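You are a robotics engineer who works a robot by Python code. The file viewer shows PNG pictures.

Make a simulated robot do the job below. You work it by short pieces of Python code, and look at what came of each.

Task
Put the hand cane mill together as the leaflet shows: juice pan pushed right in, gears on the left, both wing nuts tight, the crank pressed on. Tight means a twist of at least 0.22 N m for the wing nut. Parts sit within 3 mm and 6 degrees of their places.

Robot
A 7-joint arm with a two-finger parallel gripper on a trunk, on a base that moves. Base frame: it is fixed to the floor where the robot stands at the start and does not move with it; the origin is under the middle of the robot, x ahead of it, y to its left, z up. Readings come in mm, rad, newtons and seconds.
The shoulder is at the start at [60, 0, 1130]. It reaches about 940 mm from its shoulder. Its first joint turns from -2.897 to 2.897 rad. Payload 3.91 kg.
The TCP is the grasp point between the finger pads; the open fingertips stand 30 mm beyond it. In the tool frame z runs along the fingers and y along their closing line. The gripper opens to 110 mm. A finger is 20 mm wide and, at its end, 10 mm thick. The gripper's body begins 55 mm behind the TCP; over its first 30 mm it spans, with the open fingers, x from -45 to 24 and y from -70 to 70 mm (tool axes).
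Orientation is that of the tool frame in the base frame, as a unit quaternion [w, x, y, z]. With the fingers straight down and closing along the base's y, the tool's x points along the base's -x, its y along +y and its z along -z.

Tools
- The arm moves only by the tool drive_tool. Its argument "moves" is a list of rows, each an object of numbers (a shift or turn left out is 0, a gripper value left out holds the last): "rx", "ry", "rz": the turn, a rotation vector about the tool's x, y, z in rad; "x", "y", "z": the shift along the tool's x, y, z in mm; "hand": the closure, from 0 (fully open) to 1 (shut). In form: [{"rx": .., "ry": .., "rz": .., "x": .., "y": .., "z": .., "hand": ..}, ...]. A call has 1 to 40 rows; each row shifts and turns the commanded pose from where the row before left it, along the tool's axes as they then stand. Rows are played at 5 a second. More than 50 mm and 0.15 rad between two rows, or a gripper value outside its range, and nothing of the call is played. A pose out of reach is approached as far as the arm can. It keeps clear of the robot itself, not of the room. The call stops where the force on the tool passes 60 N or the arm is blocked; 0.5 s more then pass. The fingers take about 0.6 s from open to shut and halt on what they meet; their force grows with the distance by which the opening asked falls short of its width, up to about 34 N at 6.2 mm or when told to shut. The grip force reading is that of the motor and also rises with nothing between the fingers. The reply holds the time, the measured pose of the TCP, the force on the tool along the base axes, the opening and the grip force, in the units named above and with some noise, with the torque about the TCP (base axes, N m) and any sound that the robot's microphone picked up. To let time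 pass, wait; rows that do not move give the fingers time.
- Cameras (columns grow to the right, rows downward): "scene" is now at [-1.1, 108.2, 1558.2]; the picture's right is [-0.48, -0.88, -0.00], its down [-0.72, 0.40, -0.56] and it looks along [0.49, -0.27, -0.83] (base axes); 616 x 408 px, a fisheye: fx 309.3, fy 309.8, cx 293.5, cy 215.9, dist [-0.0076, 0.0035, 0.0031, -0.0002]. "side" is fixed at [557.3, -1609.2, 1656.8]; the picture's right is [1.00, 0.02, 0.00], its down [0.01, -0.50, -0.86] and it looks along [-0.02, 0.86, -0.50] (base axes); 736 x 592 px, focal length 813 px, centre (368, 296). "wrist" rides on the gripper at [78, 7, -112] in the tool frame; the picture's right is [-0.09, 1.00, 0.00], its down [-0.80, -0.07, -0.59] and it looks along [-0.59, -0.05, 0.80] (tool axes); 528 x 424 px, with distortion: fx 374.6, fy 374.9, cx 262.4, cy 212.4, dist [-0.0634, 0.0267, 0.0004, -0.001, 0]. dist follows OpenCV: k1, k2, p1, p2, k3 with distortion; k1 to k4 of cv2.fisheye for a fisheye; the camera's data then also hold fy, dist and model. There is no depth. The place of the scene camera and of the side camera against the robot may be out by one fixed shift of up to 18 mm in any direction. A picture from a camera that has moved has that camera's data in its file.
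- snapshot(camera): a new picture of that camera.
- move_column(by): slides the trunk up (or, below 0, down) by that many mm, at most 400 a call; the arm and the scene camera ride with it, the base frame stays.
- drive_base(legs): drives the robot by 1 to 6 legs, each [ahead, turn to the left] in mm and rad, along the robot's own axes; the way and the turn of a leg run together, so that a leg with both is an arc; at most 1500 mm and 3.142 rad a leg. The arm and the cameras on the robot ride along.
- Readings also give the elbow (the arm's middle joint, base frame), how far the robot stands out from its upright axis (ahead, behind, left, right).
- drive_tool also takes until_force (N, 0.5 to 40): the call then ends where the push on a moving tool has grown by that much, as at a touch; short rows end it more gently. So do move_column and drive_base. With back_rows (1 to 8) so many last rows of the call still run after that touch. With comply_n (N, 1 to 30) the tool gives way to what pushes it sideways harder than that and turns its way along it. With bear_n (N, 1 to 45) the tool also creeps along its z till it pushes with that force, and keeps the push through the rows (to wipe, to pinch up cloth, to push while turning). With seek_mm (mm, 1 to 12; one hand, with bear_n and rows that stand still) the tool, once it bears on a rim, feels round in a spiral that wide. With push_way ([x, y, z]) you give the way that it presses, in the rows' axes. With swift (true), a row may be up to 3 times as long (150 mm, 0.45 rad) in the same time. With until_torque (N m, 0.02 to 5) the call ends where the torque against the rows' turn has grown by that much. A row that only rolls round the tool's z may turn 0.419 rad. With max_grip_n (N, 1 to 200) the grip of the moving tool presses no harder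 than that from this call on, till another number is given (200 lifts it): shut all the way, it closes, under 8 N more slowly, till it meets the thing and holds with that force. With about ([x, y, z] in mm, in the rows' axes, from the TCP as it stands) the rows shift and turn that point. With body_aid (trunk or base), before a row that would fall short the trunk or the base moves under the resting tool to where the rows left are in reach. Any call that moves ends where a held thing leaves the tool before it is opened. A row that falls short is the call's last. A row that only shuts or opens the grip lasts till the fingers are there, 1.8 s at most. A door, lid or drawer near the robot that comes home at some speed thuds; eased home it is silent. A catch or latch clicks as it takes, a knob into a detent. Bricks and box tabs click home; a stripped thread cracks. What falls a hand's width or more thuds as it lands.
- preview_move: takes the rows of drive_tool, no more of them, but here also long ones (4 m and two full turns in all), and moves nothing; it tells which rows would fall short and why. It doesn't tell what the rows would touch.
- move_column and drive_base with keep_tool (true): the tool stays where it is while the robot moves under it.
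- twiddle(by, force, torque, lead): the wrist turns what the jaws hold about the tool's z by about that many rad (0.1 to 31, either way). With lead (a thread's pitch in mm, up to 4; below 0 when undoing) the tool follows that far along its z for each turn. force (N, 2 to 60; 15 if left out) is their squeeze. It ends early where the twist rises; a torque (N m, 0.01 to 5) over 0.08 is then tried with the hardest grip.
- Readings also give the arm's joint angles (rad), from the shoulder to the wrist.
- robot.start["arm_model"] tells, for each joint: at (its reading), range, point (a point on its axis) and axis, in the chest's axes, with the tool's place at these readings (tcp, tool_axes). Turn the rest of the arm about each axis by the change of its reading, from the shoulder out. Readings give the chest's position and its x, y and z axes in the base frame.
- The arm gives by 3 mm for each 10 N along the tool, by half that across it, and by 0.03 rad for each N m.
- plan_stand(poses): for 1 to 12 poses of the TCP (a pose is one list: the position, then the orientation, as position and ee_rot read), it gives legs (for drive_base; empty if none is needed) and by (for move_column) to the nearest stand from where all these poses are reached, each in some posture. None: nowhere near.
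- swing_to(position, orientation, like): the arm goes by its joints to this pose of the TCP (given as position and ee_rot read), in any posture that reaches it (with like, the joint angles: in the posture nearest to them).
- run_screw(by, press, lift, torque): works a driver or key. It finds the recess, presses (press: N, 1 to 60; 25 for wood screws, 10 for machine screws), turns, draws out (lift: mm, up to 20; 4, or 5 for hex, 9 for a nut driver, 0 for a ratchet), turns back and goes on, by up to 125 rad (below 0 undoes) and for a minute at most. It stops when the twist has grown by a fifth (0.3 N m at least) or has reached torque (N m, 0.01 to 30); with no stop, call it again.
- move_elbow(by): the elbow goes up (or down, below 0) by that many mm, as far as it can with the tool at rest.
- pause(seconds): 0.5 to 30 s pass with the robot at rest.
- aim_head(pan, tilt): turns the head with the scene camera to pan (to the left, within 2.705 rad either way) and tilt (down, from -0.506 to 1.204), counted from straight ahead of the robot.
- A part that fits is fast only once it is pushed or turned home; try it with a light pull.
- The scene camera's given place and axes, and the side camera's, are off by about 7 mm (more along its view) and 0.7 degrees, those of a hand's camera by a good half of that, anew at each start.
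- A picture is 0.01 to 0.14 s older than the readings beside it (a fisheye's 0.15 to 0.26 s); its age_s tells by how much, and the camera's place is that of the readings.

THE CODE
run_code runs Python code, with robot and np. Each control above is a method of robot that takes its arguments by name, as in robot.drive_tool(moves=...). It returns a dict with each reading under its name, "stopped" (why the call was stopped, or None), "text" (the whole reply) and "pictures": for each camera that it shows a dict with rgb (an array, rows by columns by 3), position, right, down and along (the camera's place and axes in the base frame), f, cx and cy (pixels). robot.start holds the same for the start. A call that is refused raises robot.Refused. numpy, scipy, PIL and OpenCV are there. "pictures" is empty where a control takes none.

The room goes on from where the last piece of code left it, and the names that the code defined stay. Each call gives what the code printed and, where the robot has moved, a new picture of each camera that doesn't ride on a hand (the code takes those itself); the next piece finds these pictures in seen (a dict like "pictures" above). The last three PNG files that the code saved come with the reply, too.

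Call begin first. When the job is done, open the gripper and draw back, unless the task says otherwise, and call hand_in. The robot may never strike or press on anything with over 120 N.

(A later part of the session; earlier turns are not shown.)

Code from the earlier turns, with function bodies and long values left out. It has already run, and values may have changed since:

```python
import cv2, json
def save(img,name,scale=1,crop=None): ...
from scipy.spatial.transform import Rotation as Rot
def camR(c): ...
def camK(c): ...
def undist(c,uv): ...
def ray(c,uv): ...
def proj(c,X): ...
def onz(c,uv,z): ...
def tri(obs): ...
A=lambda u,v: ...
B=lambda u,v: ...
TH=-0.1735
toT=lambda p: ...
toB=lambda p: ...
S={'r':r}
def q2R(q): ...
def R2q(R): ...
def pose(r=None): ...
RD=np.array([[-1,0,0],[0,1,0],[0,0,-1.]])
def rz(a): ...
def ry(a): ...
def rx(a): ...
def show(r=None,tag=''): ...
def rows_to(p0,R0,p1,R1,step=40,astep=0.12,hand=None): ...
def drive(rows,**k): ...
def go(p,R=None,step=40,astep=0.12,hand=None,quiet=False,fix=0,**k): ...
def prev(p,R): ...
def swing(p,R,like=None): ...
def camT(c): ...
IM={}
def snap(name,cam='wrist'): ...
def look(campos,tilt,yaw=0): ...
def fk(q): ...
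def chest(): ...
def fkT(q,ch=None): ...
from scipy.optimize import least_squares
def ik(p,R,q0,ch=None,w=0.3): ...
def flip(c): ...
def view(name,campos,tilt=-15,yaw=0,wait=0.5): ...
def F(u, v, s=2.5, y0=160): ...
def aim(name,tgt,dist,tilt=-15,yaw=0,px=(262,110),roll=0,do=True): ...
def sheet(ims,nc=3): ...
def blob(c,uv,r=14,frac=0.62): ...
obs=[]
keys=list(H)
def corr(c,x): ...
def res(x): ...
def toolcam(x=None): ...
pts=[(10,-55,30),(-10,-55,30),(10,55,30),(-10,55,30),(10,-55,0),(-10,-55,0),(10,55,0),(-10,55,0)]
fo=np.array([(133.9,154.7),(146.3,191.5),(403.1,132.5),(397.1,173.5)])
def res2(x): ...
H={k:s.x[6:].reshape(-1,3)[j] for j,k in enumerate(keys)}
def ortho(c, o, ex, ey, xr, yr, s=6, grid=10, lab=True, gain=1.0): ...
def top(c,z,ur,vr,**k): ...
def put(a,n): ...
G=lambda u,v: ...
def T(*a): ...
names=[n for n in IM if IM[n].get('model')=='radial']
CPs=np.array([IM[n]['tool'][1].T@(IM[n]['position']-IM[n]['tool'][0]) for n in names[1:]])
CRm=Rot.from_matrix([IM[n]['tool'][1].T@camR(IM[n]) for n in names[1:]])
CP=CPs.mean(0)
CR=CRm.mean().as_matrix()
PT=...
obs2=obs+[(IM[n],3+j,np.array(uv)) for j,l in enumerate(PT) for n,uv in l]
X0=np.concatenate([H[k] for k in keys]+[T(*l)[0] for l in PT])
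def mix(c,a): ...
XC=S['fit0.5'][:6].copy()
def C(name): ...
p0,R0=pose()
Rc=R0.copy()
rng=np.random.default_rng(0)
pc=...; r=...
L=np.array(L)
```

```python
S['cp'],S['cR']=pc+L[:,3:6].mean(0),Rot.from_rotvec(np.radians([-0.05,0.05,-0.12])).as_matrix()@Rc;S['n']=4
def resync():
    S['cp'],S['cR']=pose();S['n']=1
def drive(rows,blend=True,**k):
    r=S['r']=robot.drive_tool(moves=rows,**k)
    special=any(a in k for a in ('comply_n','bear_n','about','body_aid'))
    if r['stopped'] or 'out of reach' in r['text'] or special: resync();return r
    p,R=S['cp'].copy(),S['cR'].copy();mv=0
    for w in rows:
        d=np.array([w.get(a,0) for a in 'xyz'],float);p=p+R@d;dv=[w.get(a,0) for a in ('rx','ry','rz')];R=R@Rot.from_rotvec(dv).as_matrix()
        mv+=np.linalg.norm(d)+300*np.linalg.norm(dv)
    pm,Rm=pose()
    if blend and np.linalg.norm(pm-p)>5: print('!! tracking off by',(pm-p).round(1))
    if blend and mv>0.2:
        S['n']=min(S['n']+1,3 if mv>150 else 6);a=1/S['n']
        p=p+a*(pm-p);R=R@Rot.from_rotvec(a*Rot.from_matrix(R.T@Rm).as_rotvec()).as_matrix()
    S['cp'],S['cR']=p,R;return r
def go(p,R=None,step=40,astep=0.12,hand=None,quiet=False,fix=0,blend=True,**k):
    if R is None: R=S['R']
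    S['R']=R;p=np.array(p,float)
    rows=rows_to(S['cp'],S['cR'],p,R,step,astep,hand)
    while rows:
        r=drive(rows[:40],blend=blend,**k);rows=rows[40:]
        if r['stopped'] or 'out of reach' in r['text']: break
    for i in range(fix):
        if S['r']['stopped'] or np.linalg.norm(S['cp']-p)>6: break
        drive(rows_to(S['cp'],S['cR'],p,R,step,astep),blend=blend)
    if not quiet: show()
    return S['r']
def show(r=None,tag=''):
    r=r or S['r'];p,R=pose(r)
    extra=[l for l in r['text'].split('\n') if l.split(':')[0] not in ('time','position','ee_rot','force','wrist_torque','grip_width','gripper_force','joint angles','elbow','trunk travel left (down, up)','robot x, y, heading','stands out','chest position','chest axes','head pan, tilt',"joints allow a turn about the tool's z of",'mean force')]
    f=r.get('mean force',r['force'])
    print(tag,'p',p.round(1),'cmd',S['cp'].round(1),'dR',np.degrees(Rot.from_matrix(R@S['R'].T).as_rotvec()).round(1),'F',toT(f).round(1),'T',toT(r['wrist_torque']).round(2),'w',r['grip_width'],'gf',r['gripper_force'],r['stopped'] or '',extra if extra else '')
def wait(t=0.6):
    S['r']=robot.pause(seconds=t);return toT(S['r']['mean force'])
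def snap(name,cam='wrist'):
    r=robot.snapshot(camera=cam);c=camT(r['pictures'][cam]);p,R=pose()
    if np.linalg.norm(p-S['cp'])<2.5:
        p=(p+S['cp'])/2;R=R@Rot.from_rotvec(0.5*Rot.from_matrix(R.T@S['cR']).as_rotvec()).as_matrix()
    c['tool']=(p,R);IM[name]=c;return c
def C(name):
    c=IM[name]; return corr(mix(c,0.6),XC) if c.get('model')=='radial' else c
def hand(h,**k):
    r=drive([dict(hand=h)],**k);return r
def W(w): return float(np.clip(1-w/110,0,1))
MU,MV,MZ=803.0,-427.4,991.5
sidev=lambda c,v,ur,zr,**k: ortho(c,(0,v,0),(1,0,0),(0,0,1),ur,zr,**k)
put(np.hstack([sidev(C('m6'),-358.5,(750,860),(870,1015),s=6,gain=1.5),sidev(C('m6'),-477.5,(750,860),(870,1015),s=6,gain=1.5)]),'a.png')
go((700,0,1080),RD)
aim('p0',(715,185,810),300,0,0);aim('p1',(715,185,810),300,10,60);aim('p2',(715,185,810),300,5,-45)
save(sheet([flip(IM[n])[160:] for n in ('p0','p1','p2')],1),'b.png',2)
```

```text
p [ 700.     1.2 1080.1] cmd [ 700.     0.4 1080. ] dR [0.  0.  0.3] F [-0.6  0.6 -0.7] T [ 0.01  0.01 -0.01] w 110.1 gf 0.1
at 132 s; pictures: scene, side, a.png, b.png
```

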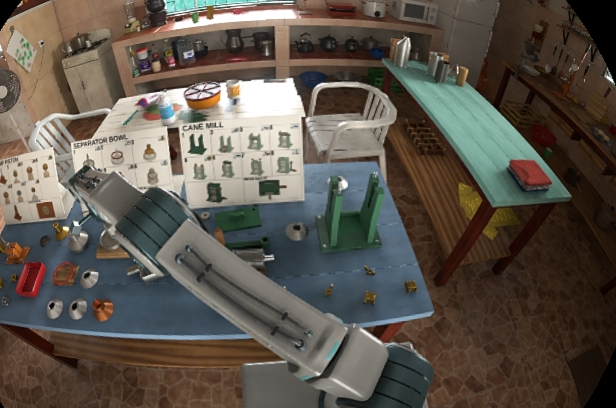

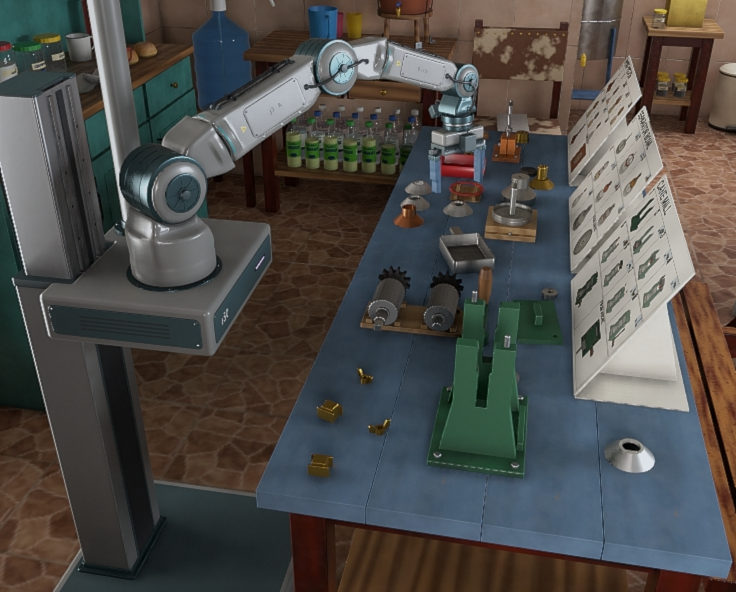

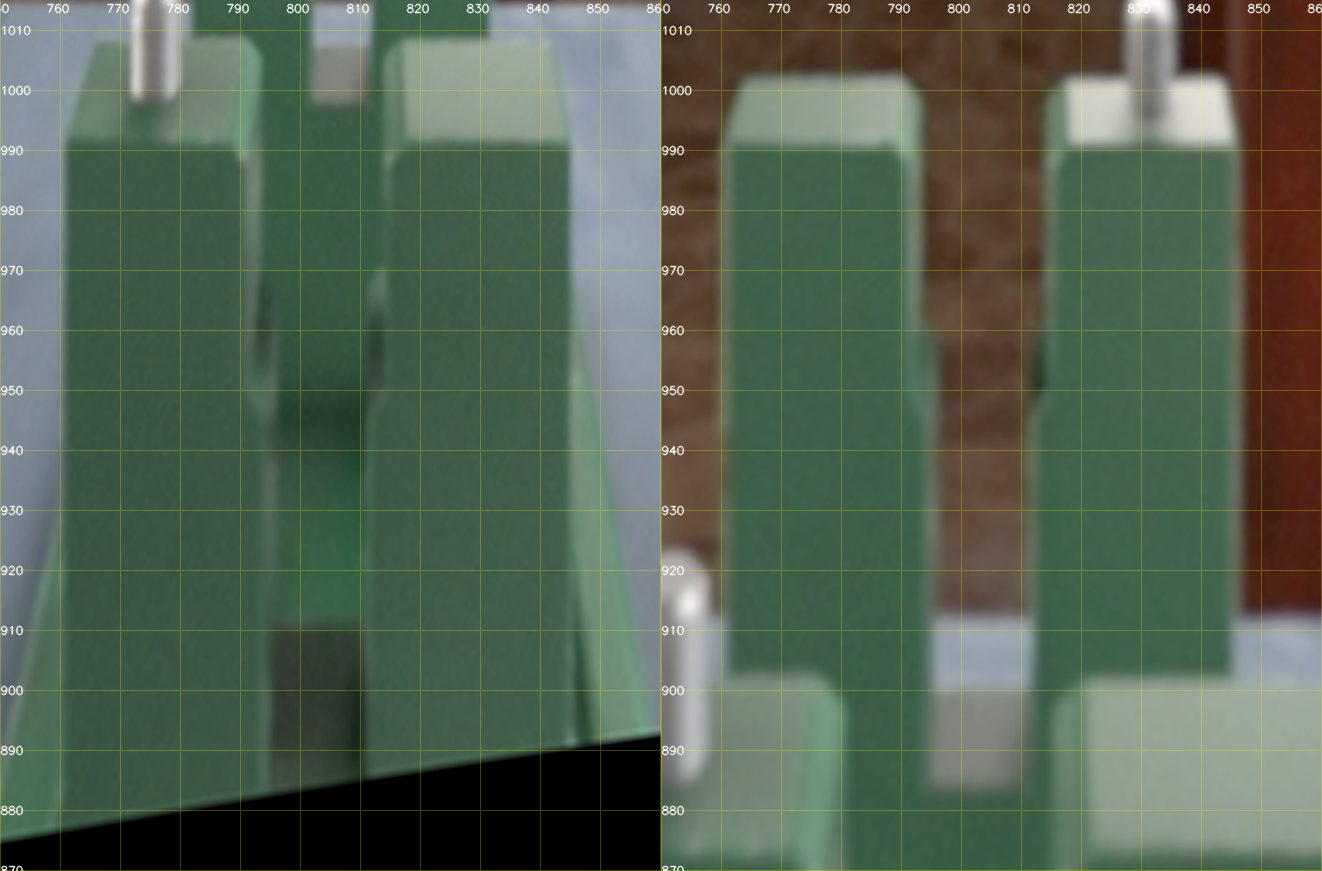

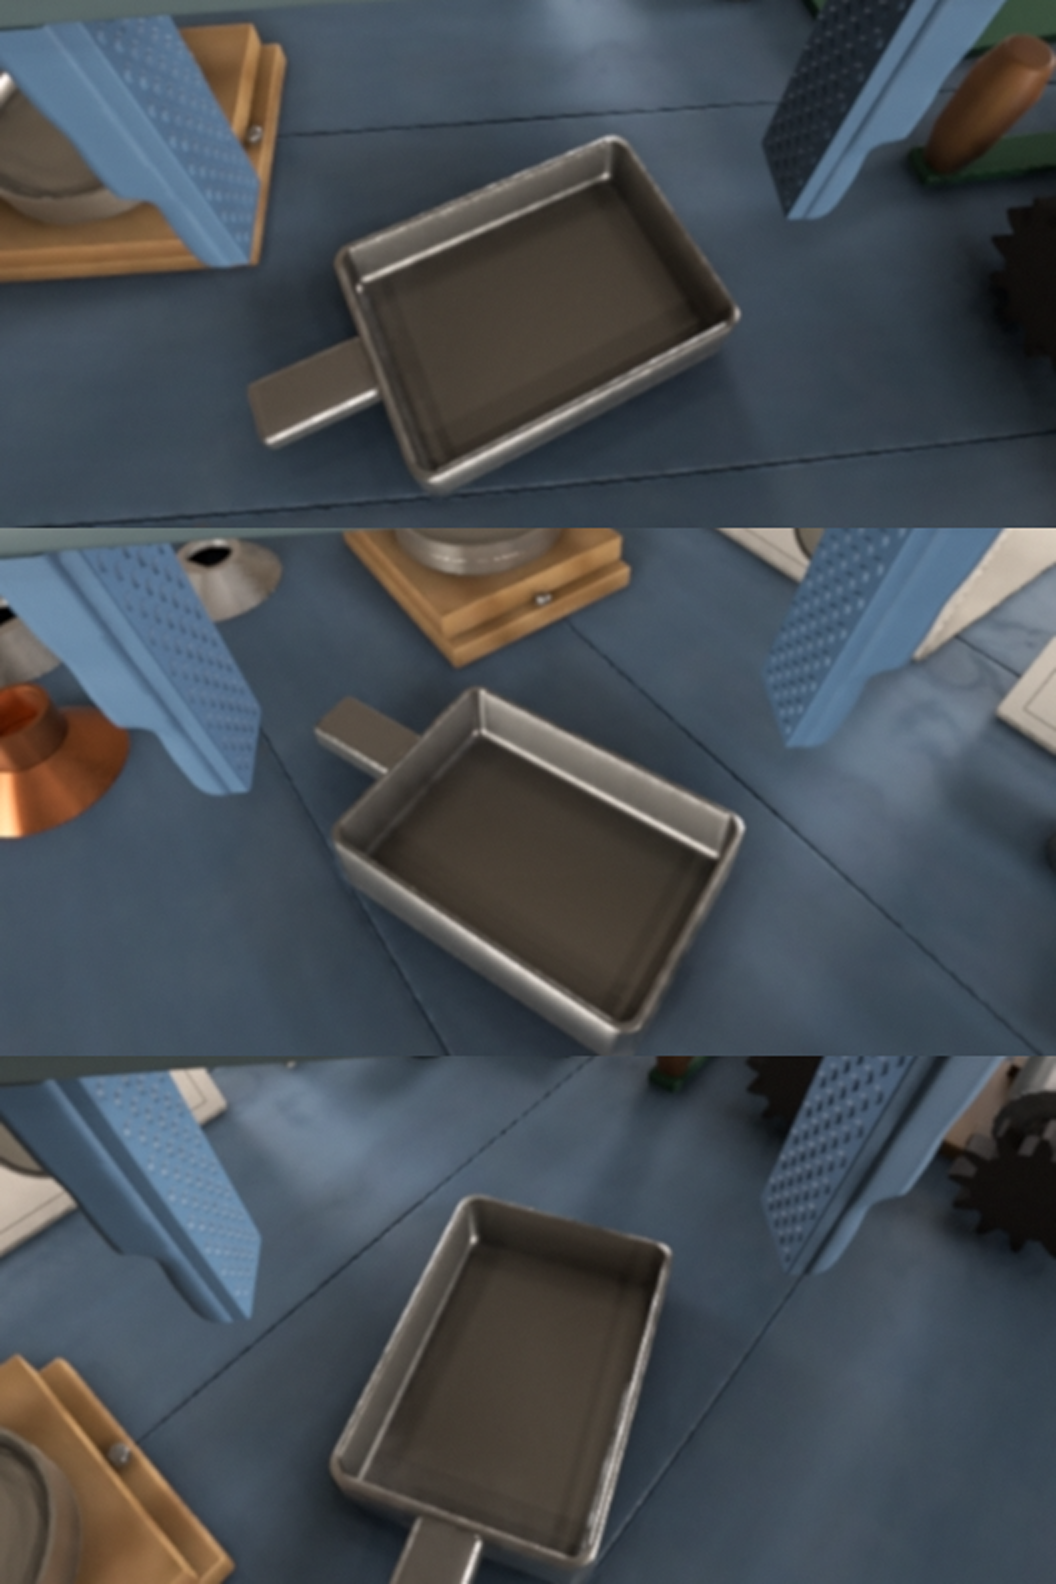

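```python
G2=lambda u,v:F(u,v%528,2)
print('A',T(('p0',G2(613,140)),('p1',G2(741,826)),('p2',G2(468,1199))))
print('B',T(('p0',G2(738,314)),('p1',G2(627,1031)),('p2',G2(668,1248))))
print('C',T(('p0',G2(430,484)),('p1',G2(336,836)),('p2',G2(590,1561))))
print('D',T(('p0',G2(340,257)),('p1',G2(474,690)),('p2',G2(336,1468))))
print('h1',T(('p0',G2(250,386)),('p1',G2(350,698))))
print('h2',T(('p0',G2(268,443)),('p1',G2(317,729))))
print('h3',T(('p0',G2(377,388)),('p1',G2(388,769)),('p2',G2(480,1541))))
print('floor',T(('p0',G2(606,176)),('p1',G2(716,856)),('p2',G2(474,1240))))
put(np.hstack([top(C(n),812,(630,800),(110,290),s=3.6,gain=1.3) for n in ('p0','p1')]),'a.png')
```

```text
A (array([786.7, 139.6, 810.1]), [1.6, 1.1, 1.0])
B (array([700.9, 106.1, 814.8]), [1.5, 2.2, 0.3])
C (array([653.4, 223.5, 813.4]), [1.1, 1.0, 0.7])
D (array([738.1, 257.5, 813.5]), [0.6, 1.0, 0.8])
h1 (array([690.4, 288.6, 810. ]), [1.0, 0.8])
h2 (array([670.3, 279.7, 810.7]), [0.6, 0.5])
h3 (array([685.6, 241.9, 811.8]), [1.4, 0.2, 1.3])
floor (array([781.6, 142.6, 787.1]), [0.7, 0.5, 0.2])
at 132 s; pictures: a.png
```

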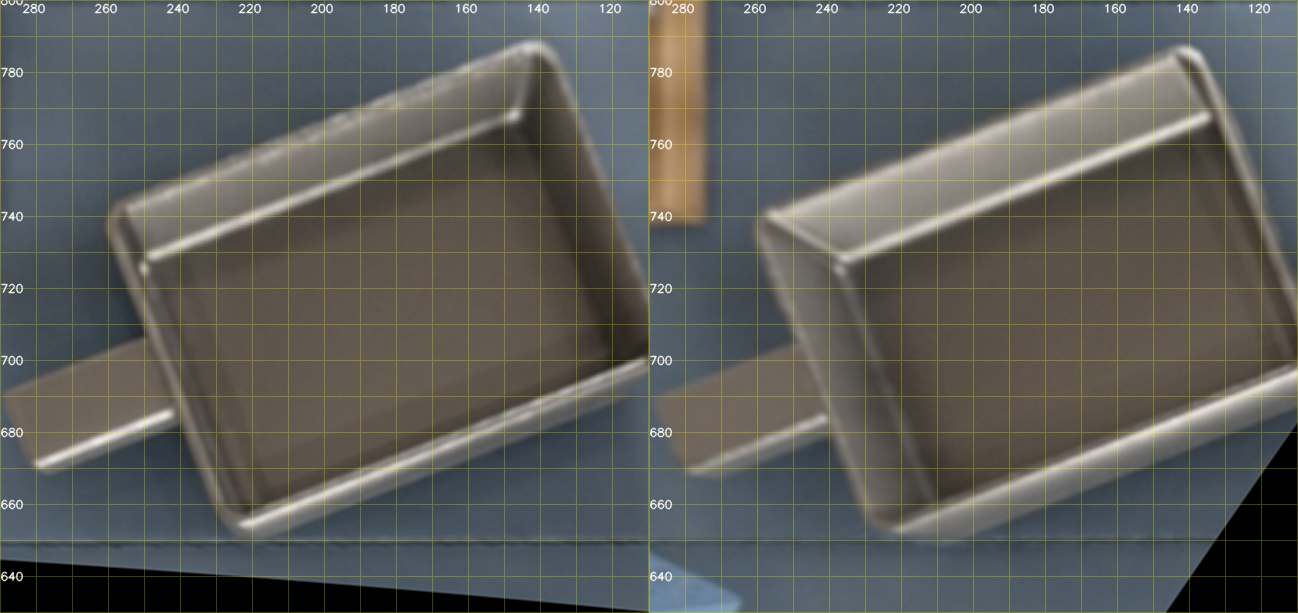

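```python
pa=-67.9;pd=rz(pa)@[1,0,0];pn=rz(pa)@[0,1,0];pcn=np.array([719.8,181.7,0])
put(np.vstack([ortho(C(n),pcn+[0,0,812.5],pd,pn,(-120,80),(-58,58),s=4.5,gain=1.3) for n in ('p0','p1','p2')]),'a.png')
Rp=rz(pa)@ry(-30)@RD
gp=pcn-93*pd+[0,0,818]
print(gp,ik(gp,Rp,S['r']['joint angles']))
print(ik(np.array([700,MV,830]),ry(-30)@RD,[0,0.7,0,1.2,0,1.2,0]))
```

```text
[684.811 267.867 818.   ] (array([-1.059,  1.643, -0.248,  0.207, -0.161,  1.509,  2.25 ]), np.float64(60.36571090004613))
(array([ 0.363,  0.852,  0.072,  2.243, -0.231, -0.462, -0.084]), np.float64(0.0011831525613454938))
at 132 s; pictures: a.png
```

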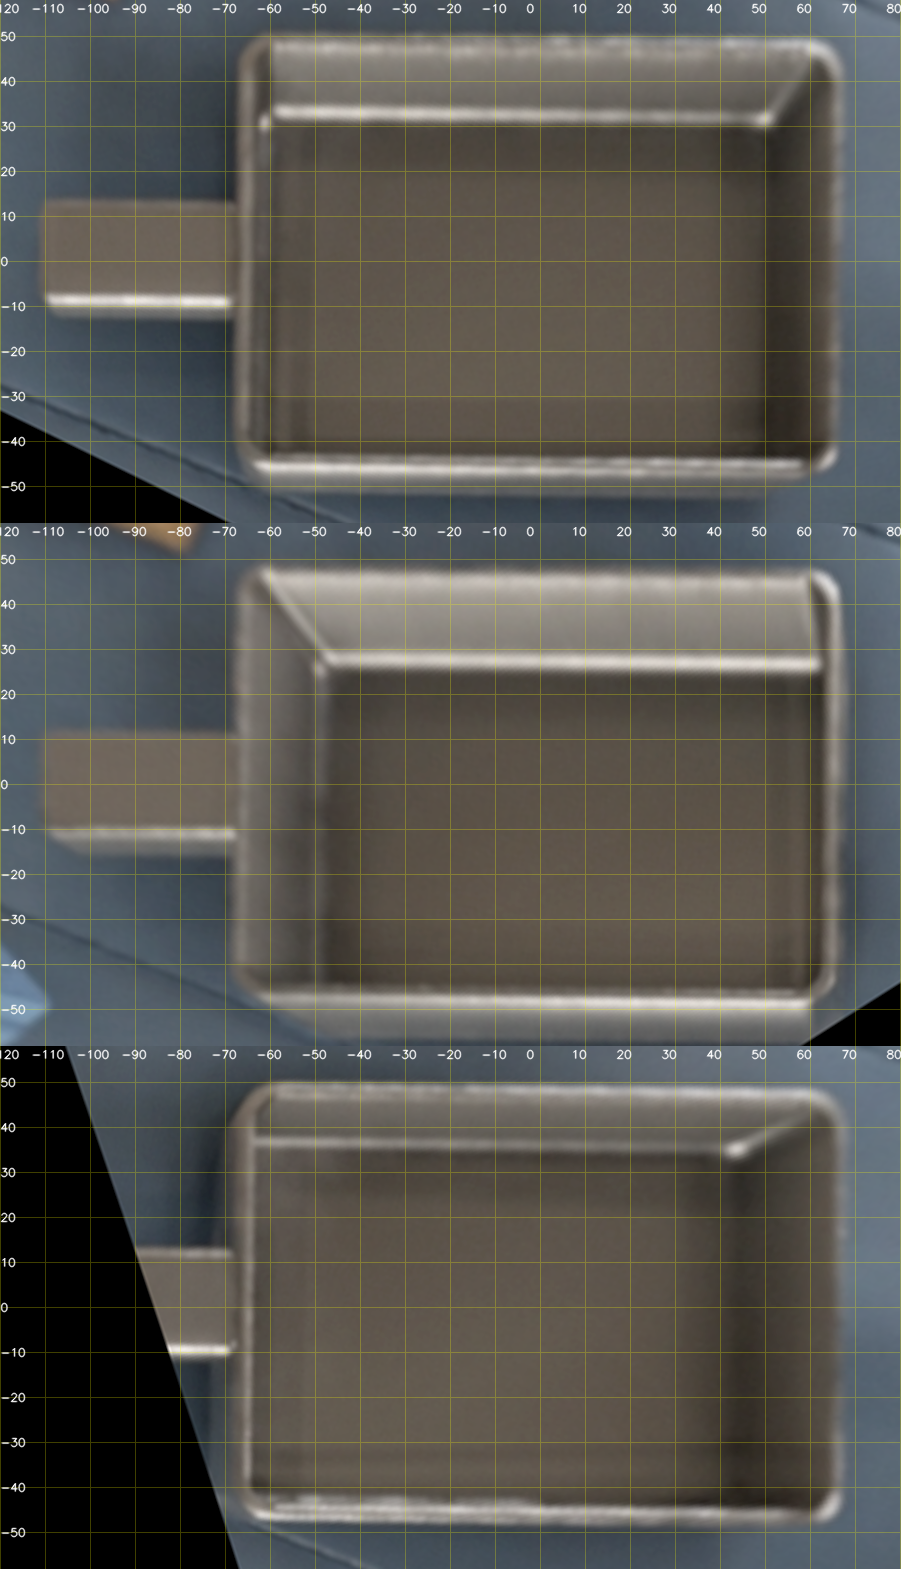

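```python
pa=-68.5;pd=rz(pa)@[1,0,0];pn=rz(pa)@[0,1,0];pcn=pcn+0.8*pn
go((680,-200,1130),RD)
h=S['r']['robot x, y, heading'];print(h,toT([h[0],h[1],0]))
S['r']=robot.drive_base(legs=[[-250,0],[0,0.9+(TH-h[2])],[178,0],[0,-0.9],[130,0]]);resync();show()
h=S['r']['robot x, y, heading'];print(h,toT([h[0],h[1],0]))
Rp=rz(pa)@ry(-30)@RD
gp=pcn-96*pd+[0,0,818]
print(gp,ik(gp,Rp,[-0.8,1.2,0,0.8,0,1.2,2]))
```

```text
p [ 678.7 -199.9 1129.2] cmd [ 679.6 -200.  1129.7] dR [ 0.  -0.1 -0.2] F [ 0.9 -1.2 -0.2] T [-0.01 -0.   -0.02] w 110.1 gf 0.0  
[129.6, -351.6, -0.162] [ 188.351 -323.948    0.   ]
 p [ 674.6  -79.2 1130.1] cmd [ 674.6  -79.2 1130.1] dR [ 0.   0.  -1.4] F [-0.2 -0.1 -0.3] T [-0.02 -0.04  0.  ] w 110.1 gf 0.2  
[147.9, -223.5, -0.181] [ 184.263 -194.612    0.   ]
[685.36  271.313 818.   ] (array([-1.03 ,  1.42 , -0.228,  0.738, -0.215,  1.291,  2.241]), np.float64(0.00023900654522050657))
at 144 s; pictures: scene, side
```

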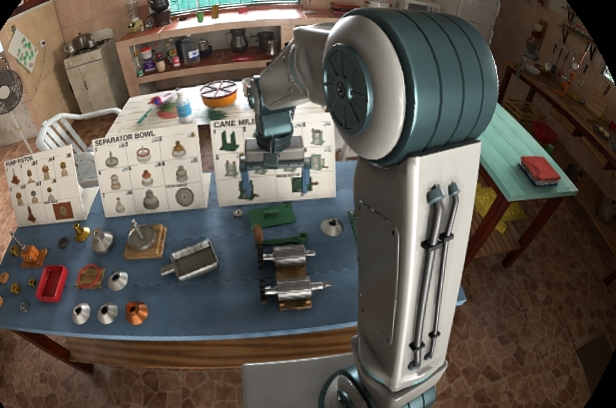

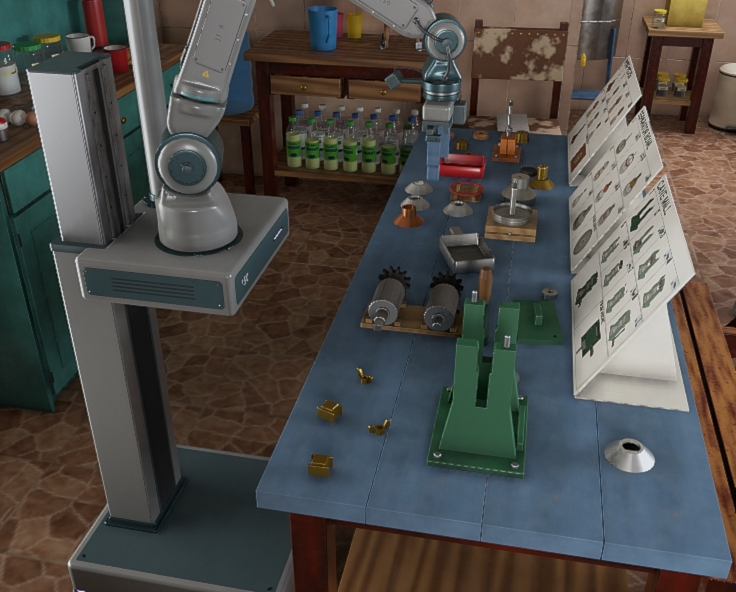

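```python
go((750,-350,1150),RD)
aim('m7',(803,-427,990),240,-12,0);aim('m8',(803,-427,990),240,-5,-60);aim('m9',(790,-427,800),400,10,0)
put(sheet([top(C(n),MZ,(750,860),(-505,-345),s=4) for n in ('m7','m8')]+[top(C(n),791,(720,890),(-540,-315),s=640/225,gain=1.4)[:441] for n in ('m7','m9')],2),'a.png')
put(np.hstack([top(C(n),791,(720,890),(-540,-315),s=640/225,gain=1.4) for n in ('m7','m9')]),'b.png')
print(S['r']['joint angles'])
```

```text
p [ 749.8 -347.9 1150.8] cmd [ 749.9 -348.9 1150.4] dR [ 0.2  0.  -0.5] F [-0.4 -0.6  0.2] T [-0.03 -0.01 -0.01] w 110.1 gf 0.0  
[0.414, 0.414, -0.11, 1.936, 0.211, 0.649, -0.679]
at 155 s; pictures: scene, side, a.png, b.png
```

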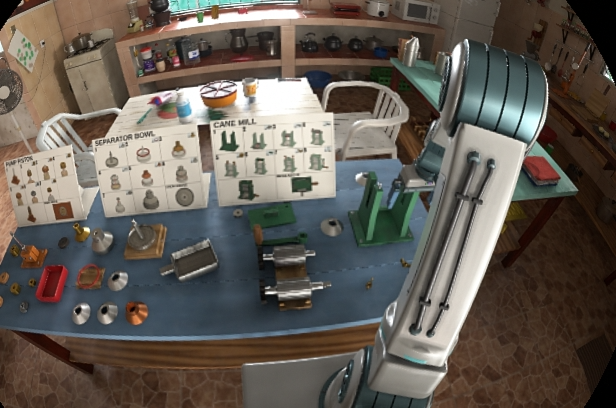

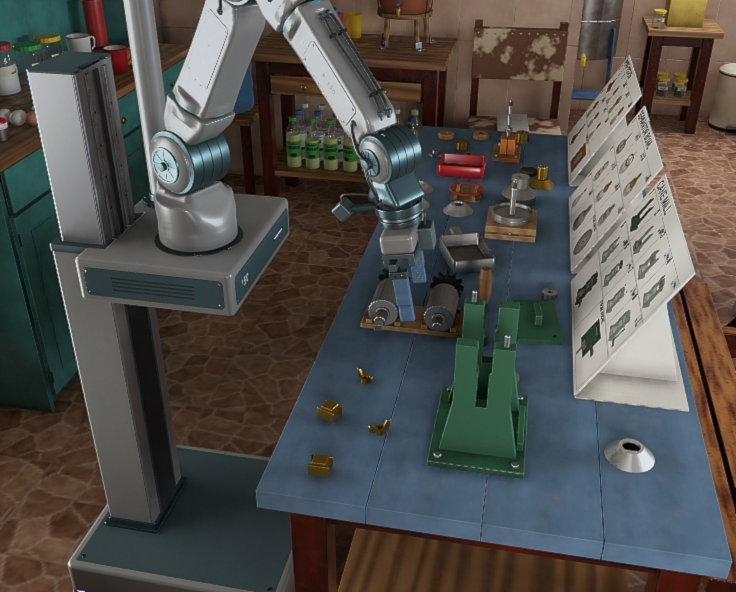

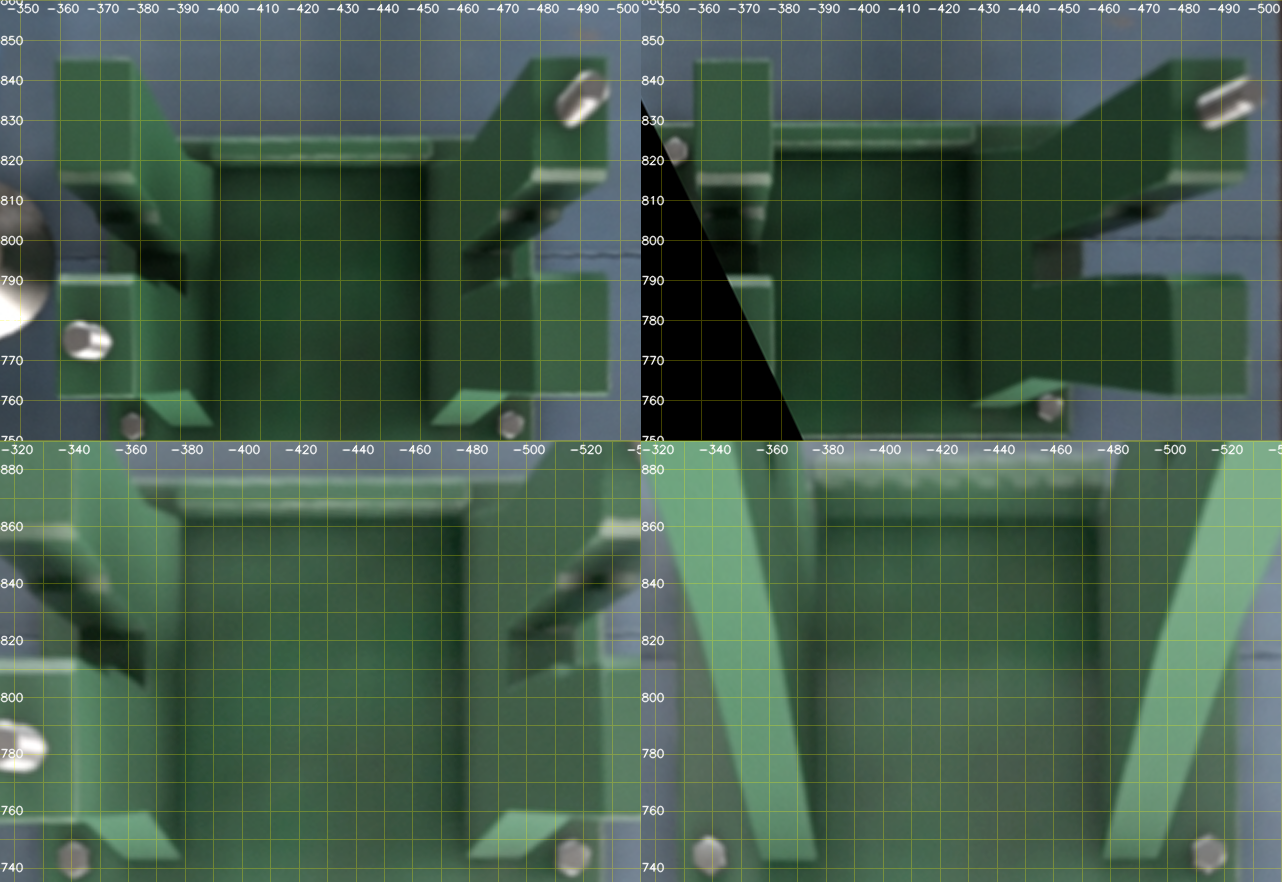

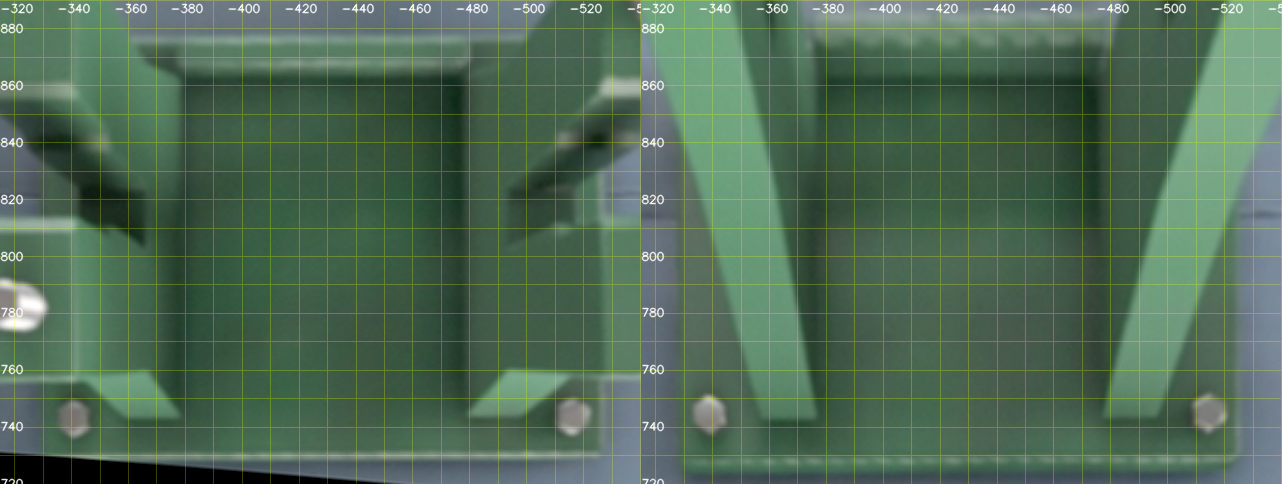

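```python
MV=-427.6
go((660,-100,1080),RD)
go(gp+[0,0,140]-10*pd,Rp,hand=W(56))
go(gp+[0,0,65],Rp,fix=1);wait();c=snap('p3')
put(ortho(C('p3'),pcn+[0,0,812.5],pd,pn,(-120,80),(-58,58),s=4.5,gain=1.3),'a.png');save(flip(c)[160:],'b.png',2)
print(S['r']['joint angles'])
```

```text
p [ 659.6 -100.2 1079.1] cmd [ 659.9 -100.1 1079.7] dR [-0.1 -0.2 -0.2] F [-0.3  0.   0.1] T [0.05 0.04 0.02] w 110.1 gf 0.0  
!! tracking off by [-5.3  0.6 -0.6]
 p [676.4 281.2 957.4] cmd [679.9 280.8 957.8] dR [-0.2 -0.2  0.1] F [ 1.3 -0.9 -0.3] T [0.   0.04 0.02] w 55.9 gf 0.0  
 p [685.7 271.7 883.2] cmd [685.4 271.4 883. ] dR [ 0.1 -0.1  0.2] F [-0.4 -0.1  0.6] T [ 0.02 -0.01 -0.01] w 55.9 gf 0.1  
[-1.096, 1.295, -0.37, 0.846, -0.087, 1.307, 2.161]
at 162 s; pictures: scene, side, a.png, b.png
```

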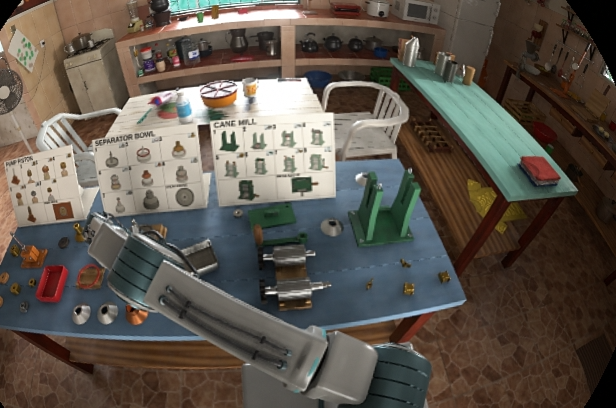

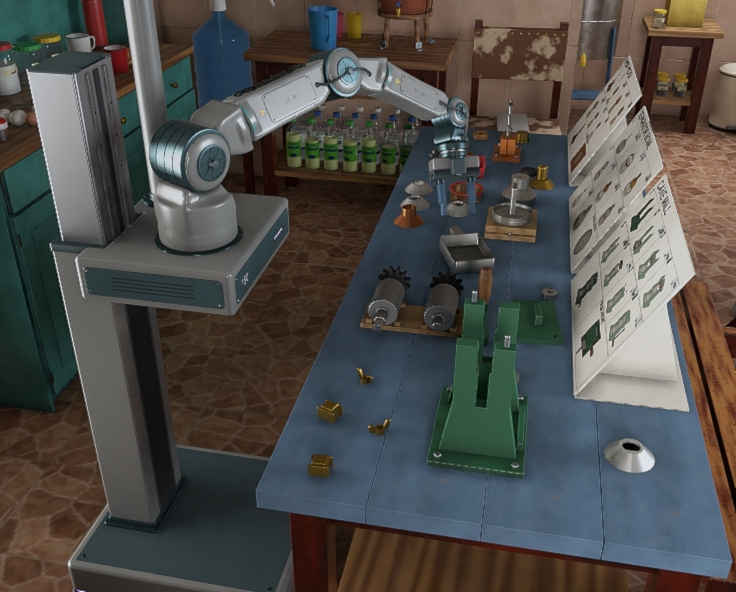

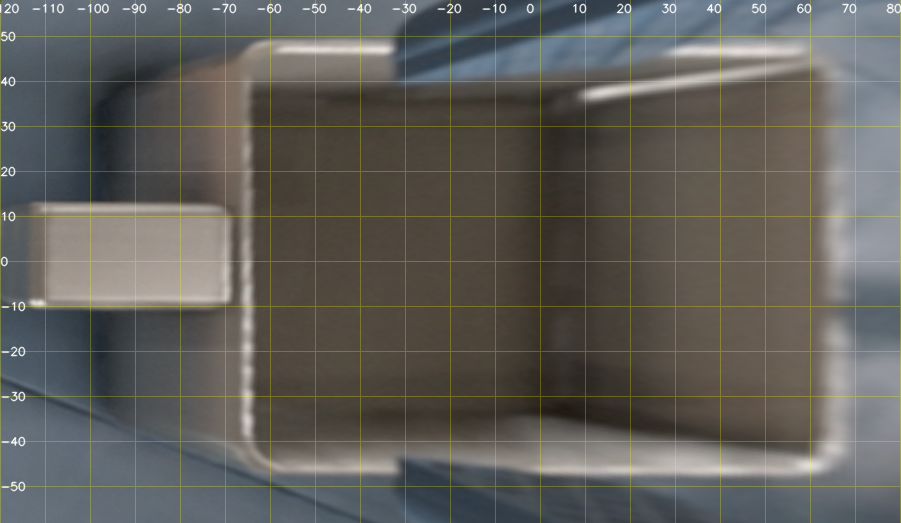

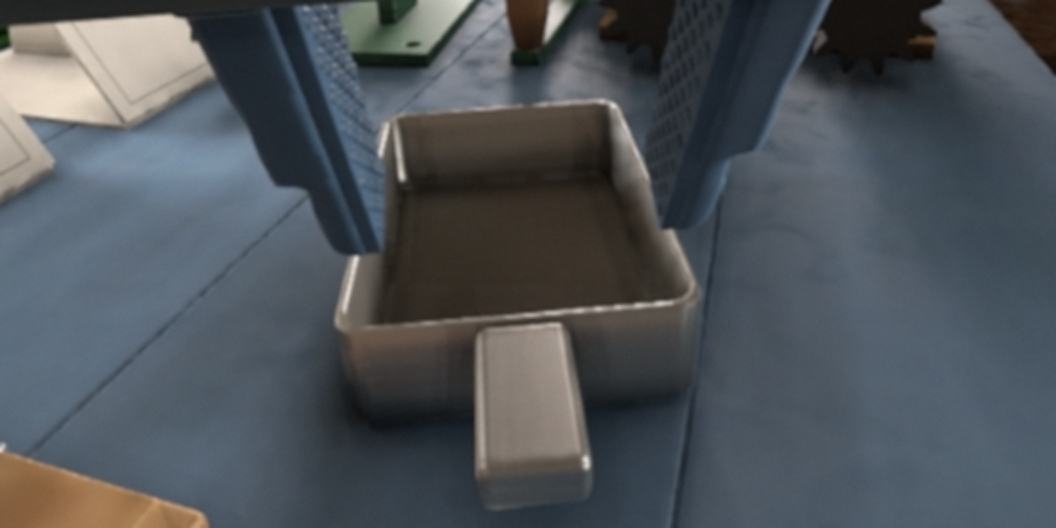

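```python
gp=pcn-96*pd+1.0*pn+[0,0,817]
F0=wait(1);print(F0,toT(S['r']['wrist_torque']))
go(gp,Rp,until_force=6)
if not S['r']['stopped']:
    hand(1.0);show();wait();snap('p4');show()
    go(gp+[0,0,30],step=10);print(wait(1.5));show();snap('p5')
    save(sheet([flip(IM[n])[160:] for n in ('p4','p5')],1),'a.png',2)
```

```text
[-0.039 -0.413  0.2  ] [ 0.012 -0.008  0.01 ]
 p [685.8 270.7 816.6] cmd [686.2 271.5 816.9] dR [ 0.1 -0.1  0.2] F [-0.1 -0.1  0.6] T [-0.    0.01 -0.01] w 55.9 gf 0.0  
 p [685.5 270.2 816.6] cmd [686.2 271.5 816.9] dR [ 0.1 -0.1  0.2] F [ 0.4  0.3 -0.2] T [-0.01 -0.    0.01] w 23.5 gf 35.1  
 p [685.6 270.3 816.5] cmd [686.2 271.5 816.9] dR [ 0.1 -0.1  0.1] F [-0.2  0.2 -0.1] T [-0.02  0.04  0.  ] w 23.5 gf 33.7  
 p [687.5 270.5 846.8] cmd [686.5 271.5 847. ] dR [-0.2  0.1  0.1] F [ 0.4 -0.6 -0.9] T [0.11 0.03 0.01] w 23.5 gf 34.1  
[ 0.055  0.091 -1.05 ]
 p [687.5 270.7 847.2] cmd [686.5 271.5 847. ] dR [-0.   0.1  0.1] F [ 0.1  0.1 -1. ] T [0.1  0.04 0.03] w 23.5 gf 34.0
at 170 s; pictures: scene, side, a.png
```

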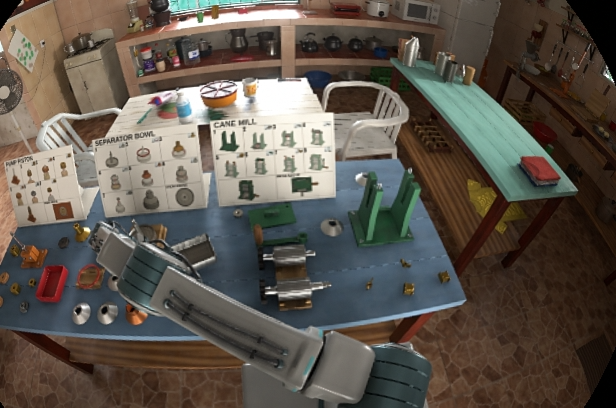

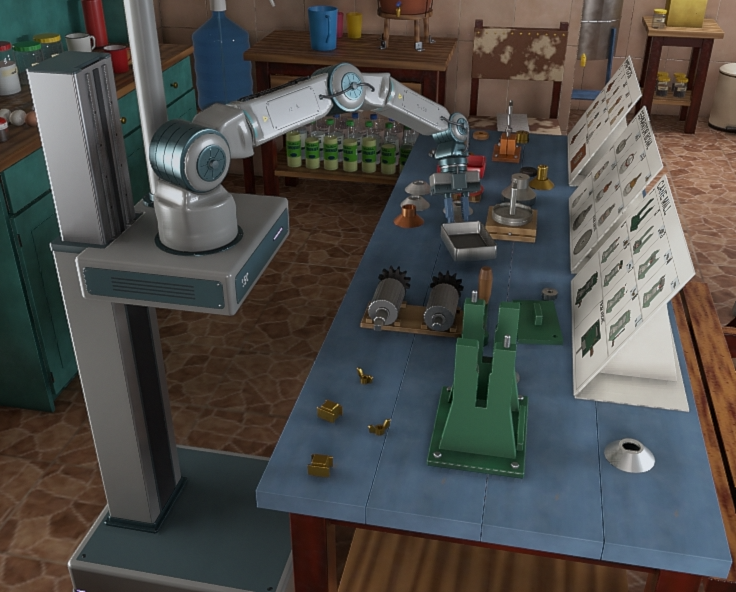

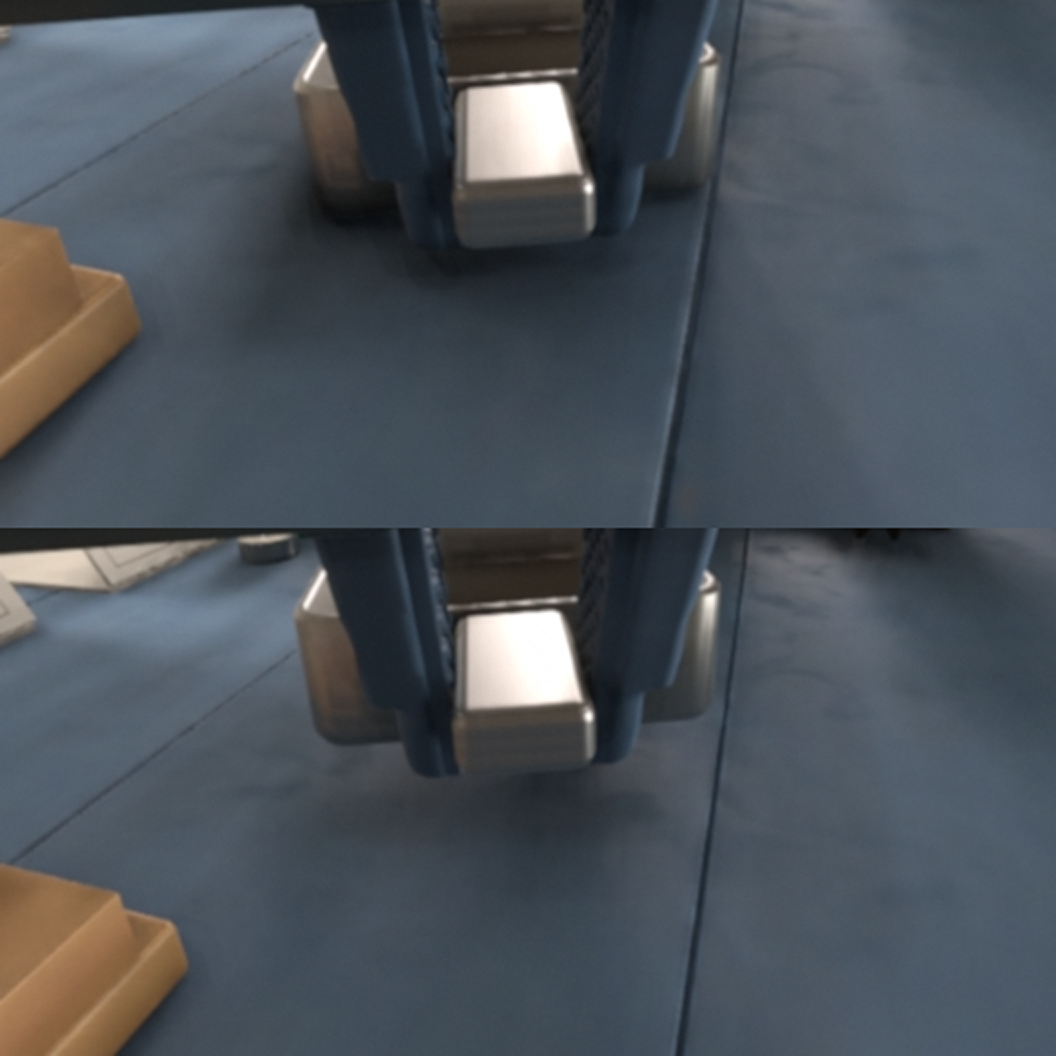

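```python
R30=ry(-30)@RD
go(gp+[0,0,150]-[15,10,0],step=25)
go((620,-50,975),rz(-25)@R30,step=30,astep=0.08)
print(S['r']['joint angles'])
go((570,-300,975),R30,step=30,astep=0.08)
print(S['r']['joint angles'])
print(robot.preview_move(moves=rows_to(S['cp'],S['cR'],np.array([570,MV,880]),R30,1e4)+[dict(zip('xyz',map(float,R30.T@[110,0,-20])))])['text'])
```

```text
p [672.9 260.4 964.9] cmd [671.6 261.5 966.6] dR [-0.   0.1  0.1] F [ 0.2 -0.2 -1.5] T [ 0.05  0.02 -0.03] w 23.5 gf 34.3  
 p [620.4 -51.1 973.3] cmd [620.1 -50.4 974.4] dR [-0.2  0.2 -0.3] F [-1.  -0.4 -1. ] T [ 0.05  0.06 -0.01] w 23.5 gf 33.9  
[-1.271, 0.545, -0.777, 2.377, -0.723, 0.119, 1.763]
 p [ 605.8 -132.2  972.8] cmd [ 605.8 -132.2  972.8] dR [ -0.3   0.2 -16.8] F [-0.2  0.3 -1.5] T [0.01 0.1  0.01] w 23.5 gf 34.5  ['out of reach, approached as far as the arm can: row 4 (row 4: joint 4 at its end (1 is at the shoulder); short by 28.0 mm and 0.052 rad)']
[-1.304, 0.609, -1.086, 2.559, -0.88, -0.257, 1.611]
would fall short: row 1, 2, 3, 4 (row 1: joint 4 at its end (1 is at the shoulder); short by 100.0 mm and 0.105 rad; another posture of the arm reaches the last pose; with body_aid the robot looks for a place from which the rows are in reach)
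at 175 s; pictures: scene, side
```

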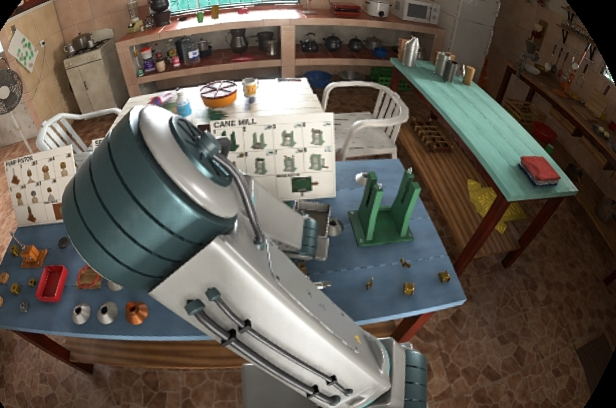

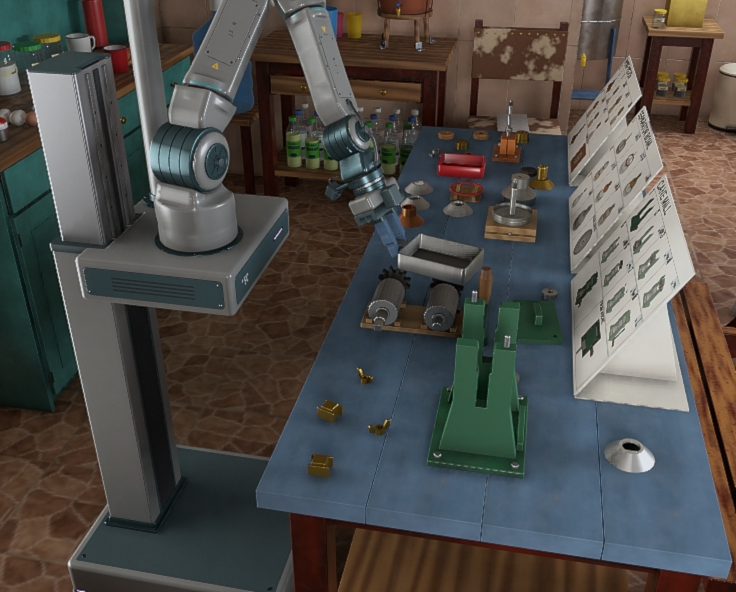

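```python
S['r']=robot.drive_base(legs=[[-130,0]],keep_tool=True);resync();show();print(S['r']['joint angles'],S['r']['elbow'])
print(robot.preview_move(moves=rows_to(S['cp'],S['cR'],np.array([570,MV,975]),R30,30,0.08)+[dict(zip('xyz',map(float,R30.T@d))) for d in ([0,0,-110],[110,0,0],[20,0,-35])])['text'])
```

```text
p [ 606.4 -130.1  973.5] cmd [ 606.4 -130.1  973.5] dR [  0.2   0.4 -16.7] F [-0.3 -0.2 -2.5] T [ 0.02  0.08 -0.01] w 23.5 gf 34.2  
[-0.583, 0.541, -0.412, 2.173, -1.281, 0.059, 1.826] [290.6, -136.2, 1440.6]
every row is in reach
at 179 s; pictures: scene, side
```

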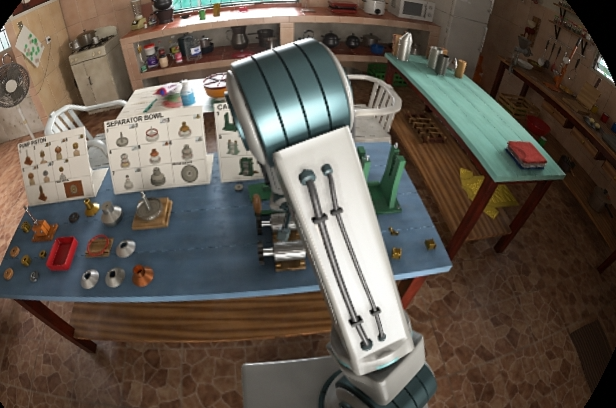

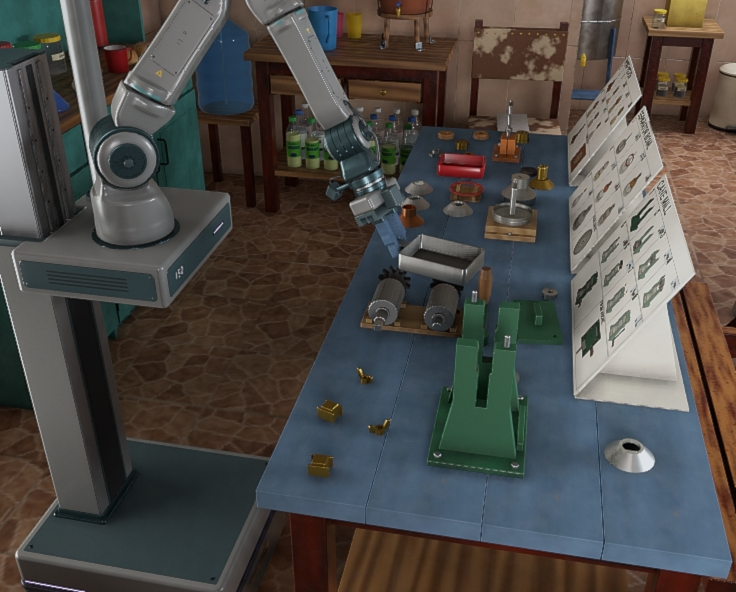

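```python
go((570,-250,975),R30,step=25,astep=0.06)
go((565,MV,960),R30,step=25)
go((570,MV,865),R30,step=25,fix=1);print(S['r']['joint angles'])
wait();c=snap('p6')
def overlay(c,lines,s=2.5,col=(255,0,0),flipit=True,gain=1.0):
    a=cv2.resize(c['rgb'],None,fx=s,fy=s,interpolation=cv2.INTER_CUBIC)
    if gain!=1: a=(255*(a/255.)**(1/gain)).astype(np.uint8)
    for l in lines:
        l=np.array(l,float);Q=np.vstack([np.linspace(l[i],l[i+1],8) for i in range(len(l)-1)])
        uv=((proj(c,Q)+0.5)*s-0.5)*16
        cv2.polylines(a,[uv.round().astype(np.int32)],False,col,1,cv2.LINE_AA,4)
    return a[::-1,::-1][int(160*s):].copy() if flipit else a
p=c['tool'][0]
rim=[p+[28,-48,-4.5],p+[164,-48,-4.5],p+[164,48,-4.5],p+[28,48,-4.5],p+[28,-48,-4.5],p+[28,-48,-37.5],p+[28,48,-37.5],p+[28,48,-4.5]]
fr=[[(743,MV+s*50,791),(761,MV+s*50,880)] for s in (1,-1)]
put(overlay(C('p6'),[rim]+fr,gain=1.3),'a.png')
```

```text
p [ 570.1 -252.6  973.8] cmd [ 570.  -251.3  974.4] dR [-0.  -0.3 -0.5] F [ 0.9  0.7 -0.1] T [-0.03  0.07  0.  ] w 23.5 gf 34.1  
 p [ 566.3 -427.5  958.7] cmd [ 565.4 -427.6  959.6] dR [-0.1 -0.   0.1] F [-0.2  0.5 -1.6] T [-0.    0.13  0.01] w 23.5 gf 34.1  
 p [ 570.1 -429.1  866.5] cmd [ 570.  -427.9  865.3] dR [-0.1 -0.  -0.1] F [ 0.2 -0.3 -1.7] T [ 0.02  0.12 -0.03] w 23.5 gf 33.8  
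[-0.101, 1.047, -0.829, 2.082, -1.112, -0.904, 0.977]
at 185 s; pictures: scene, side, a.png
```

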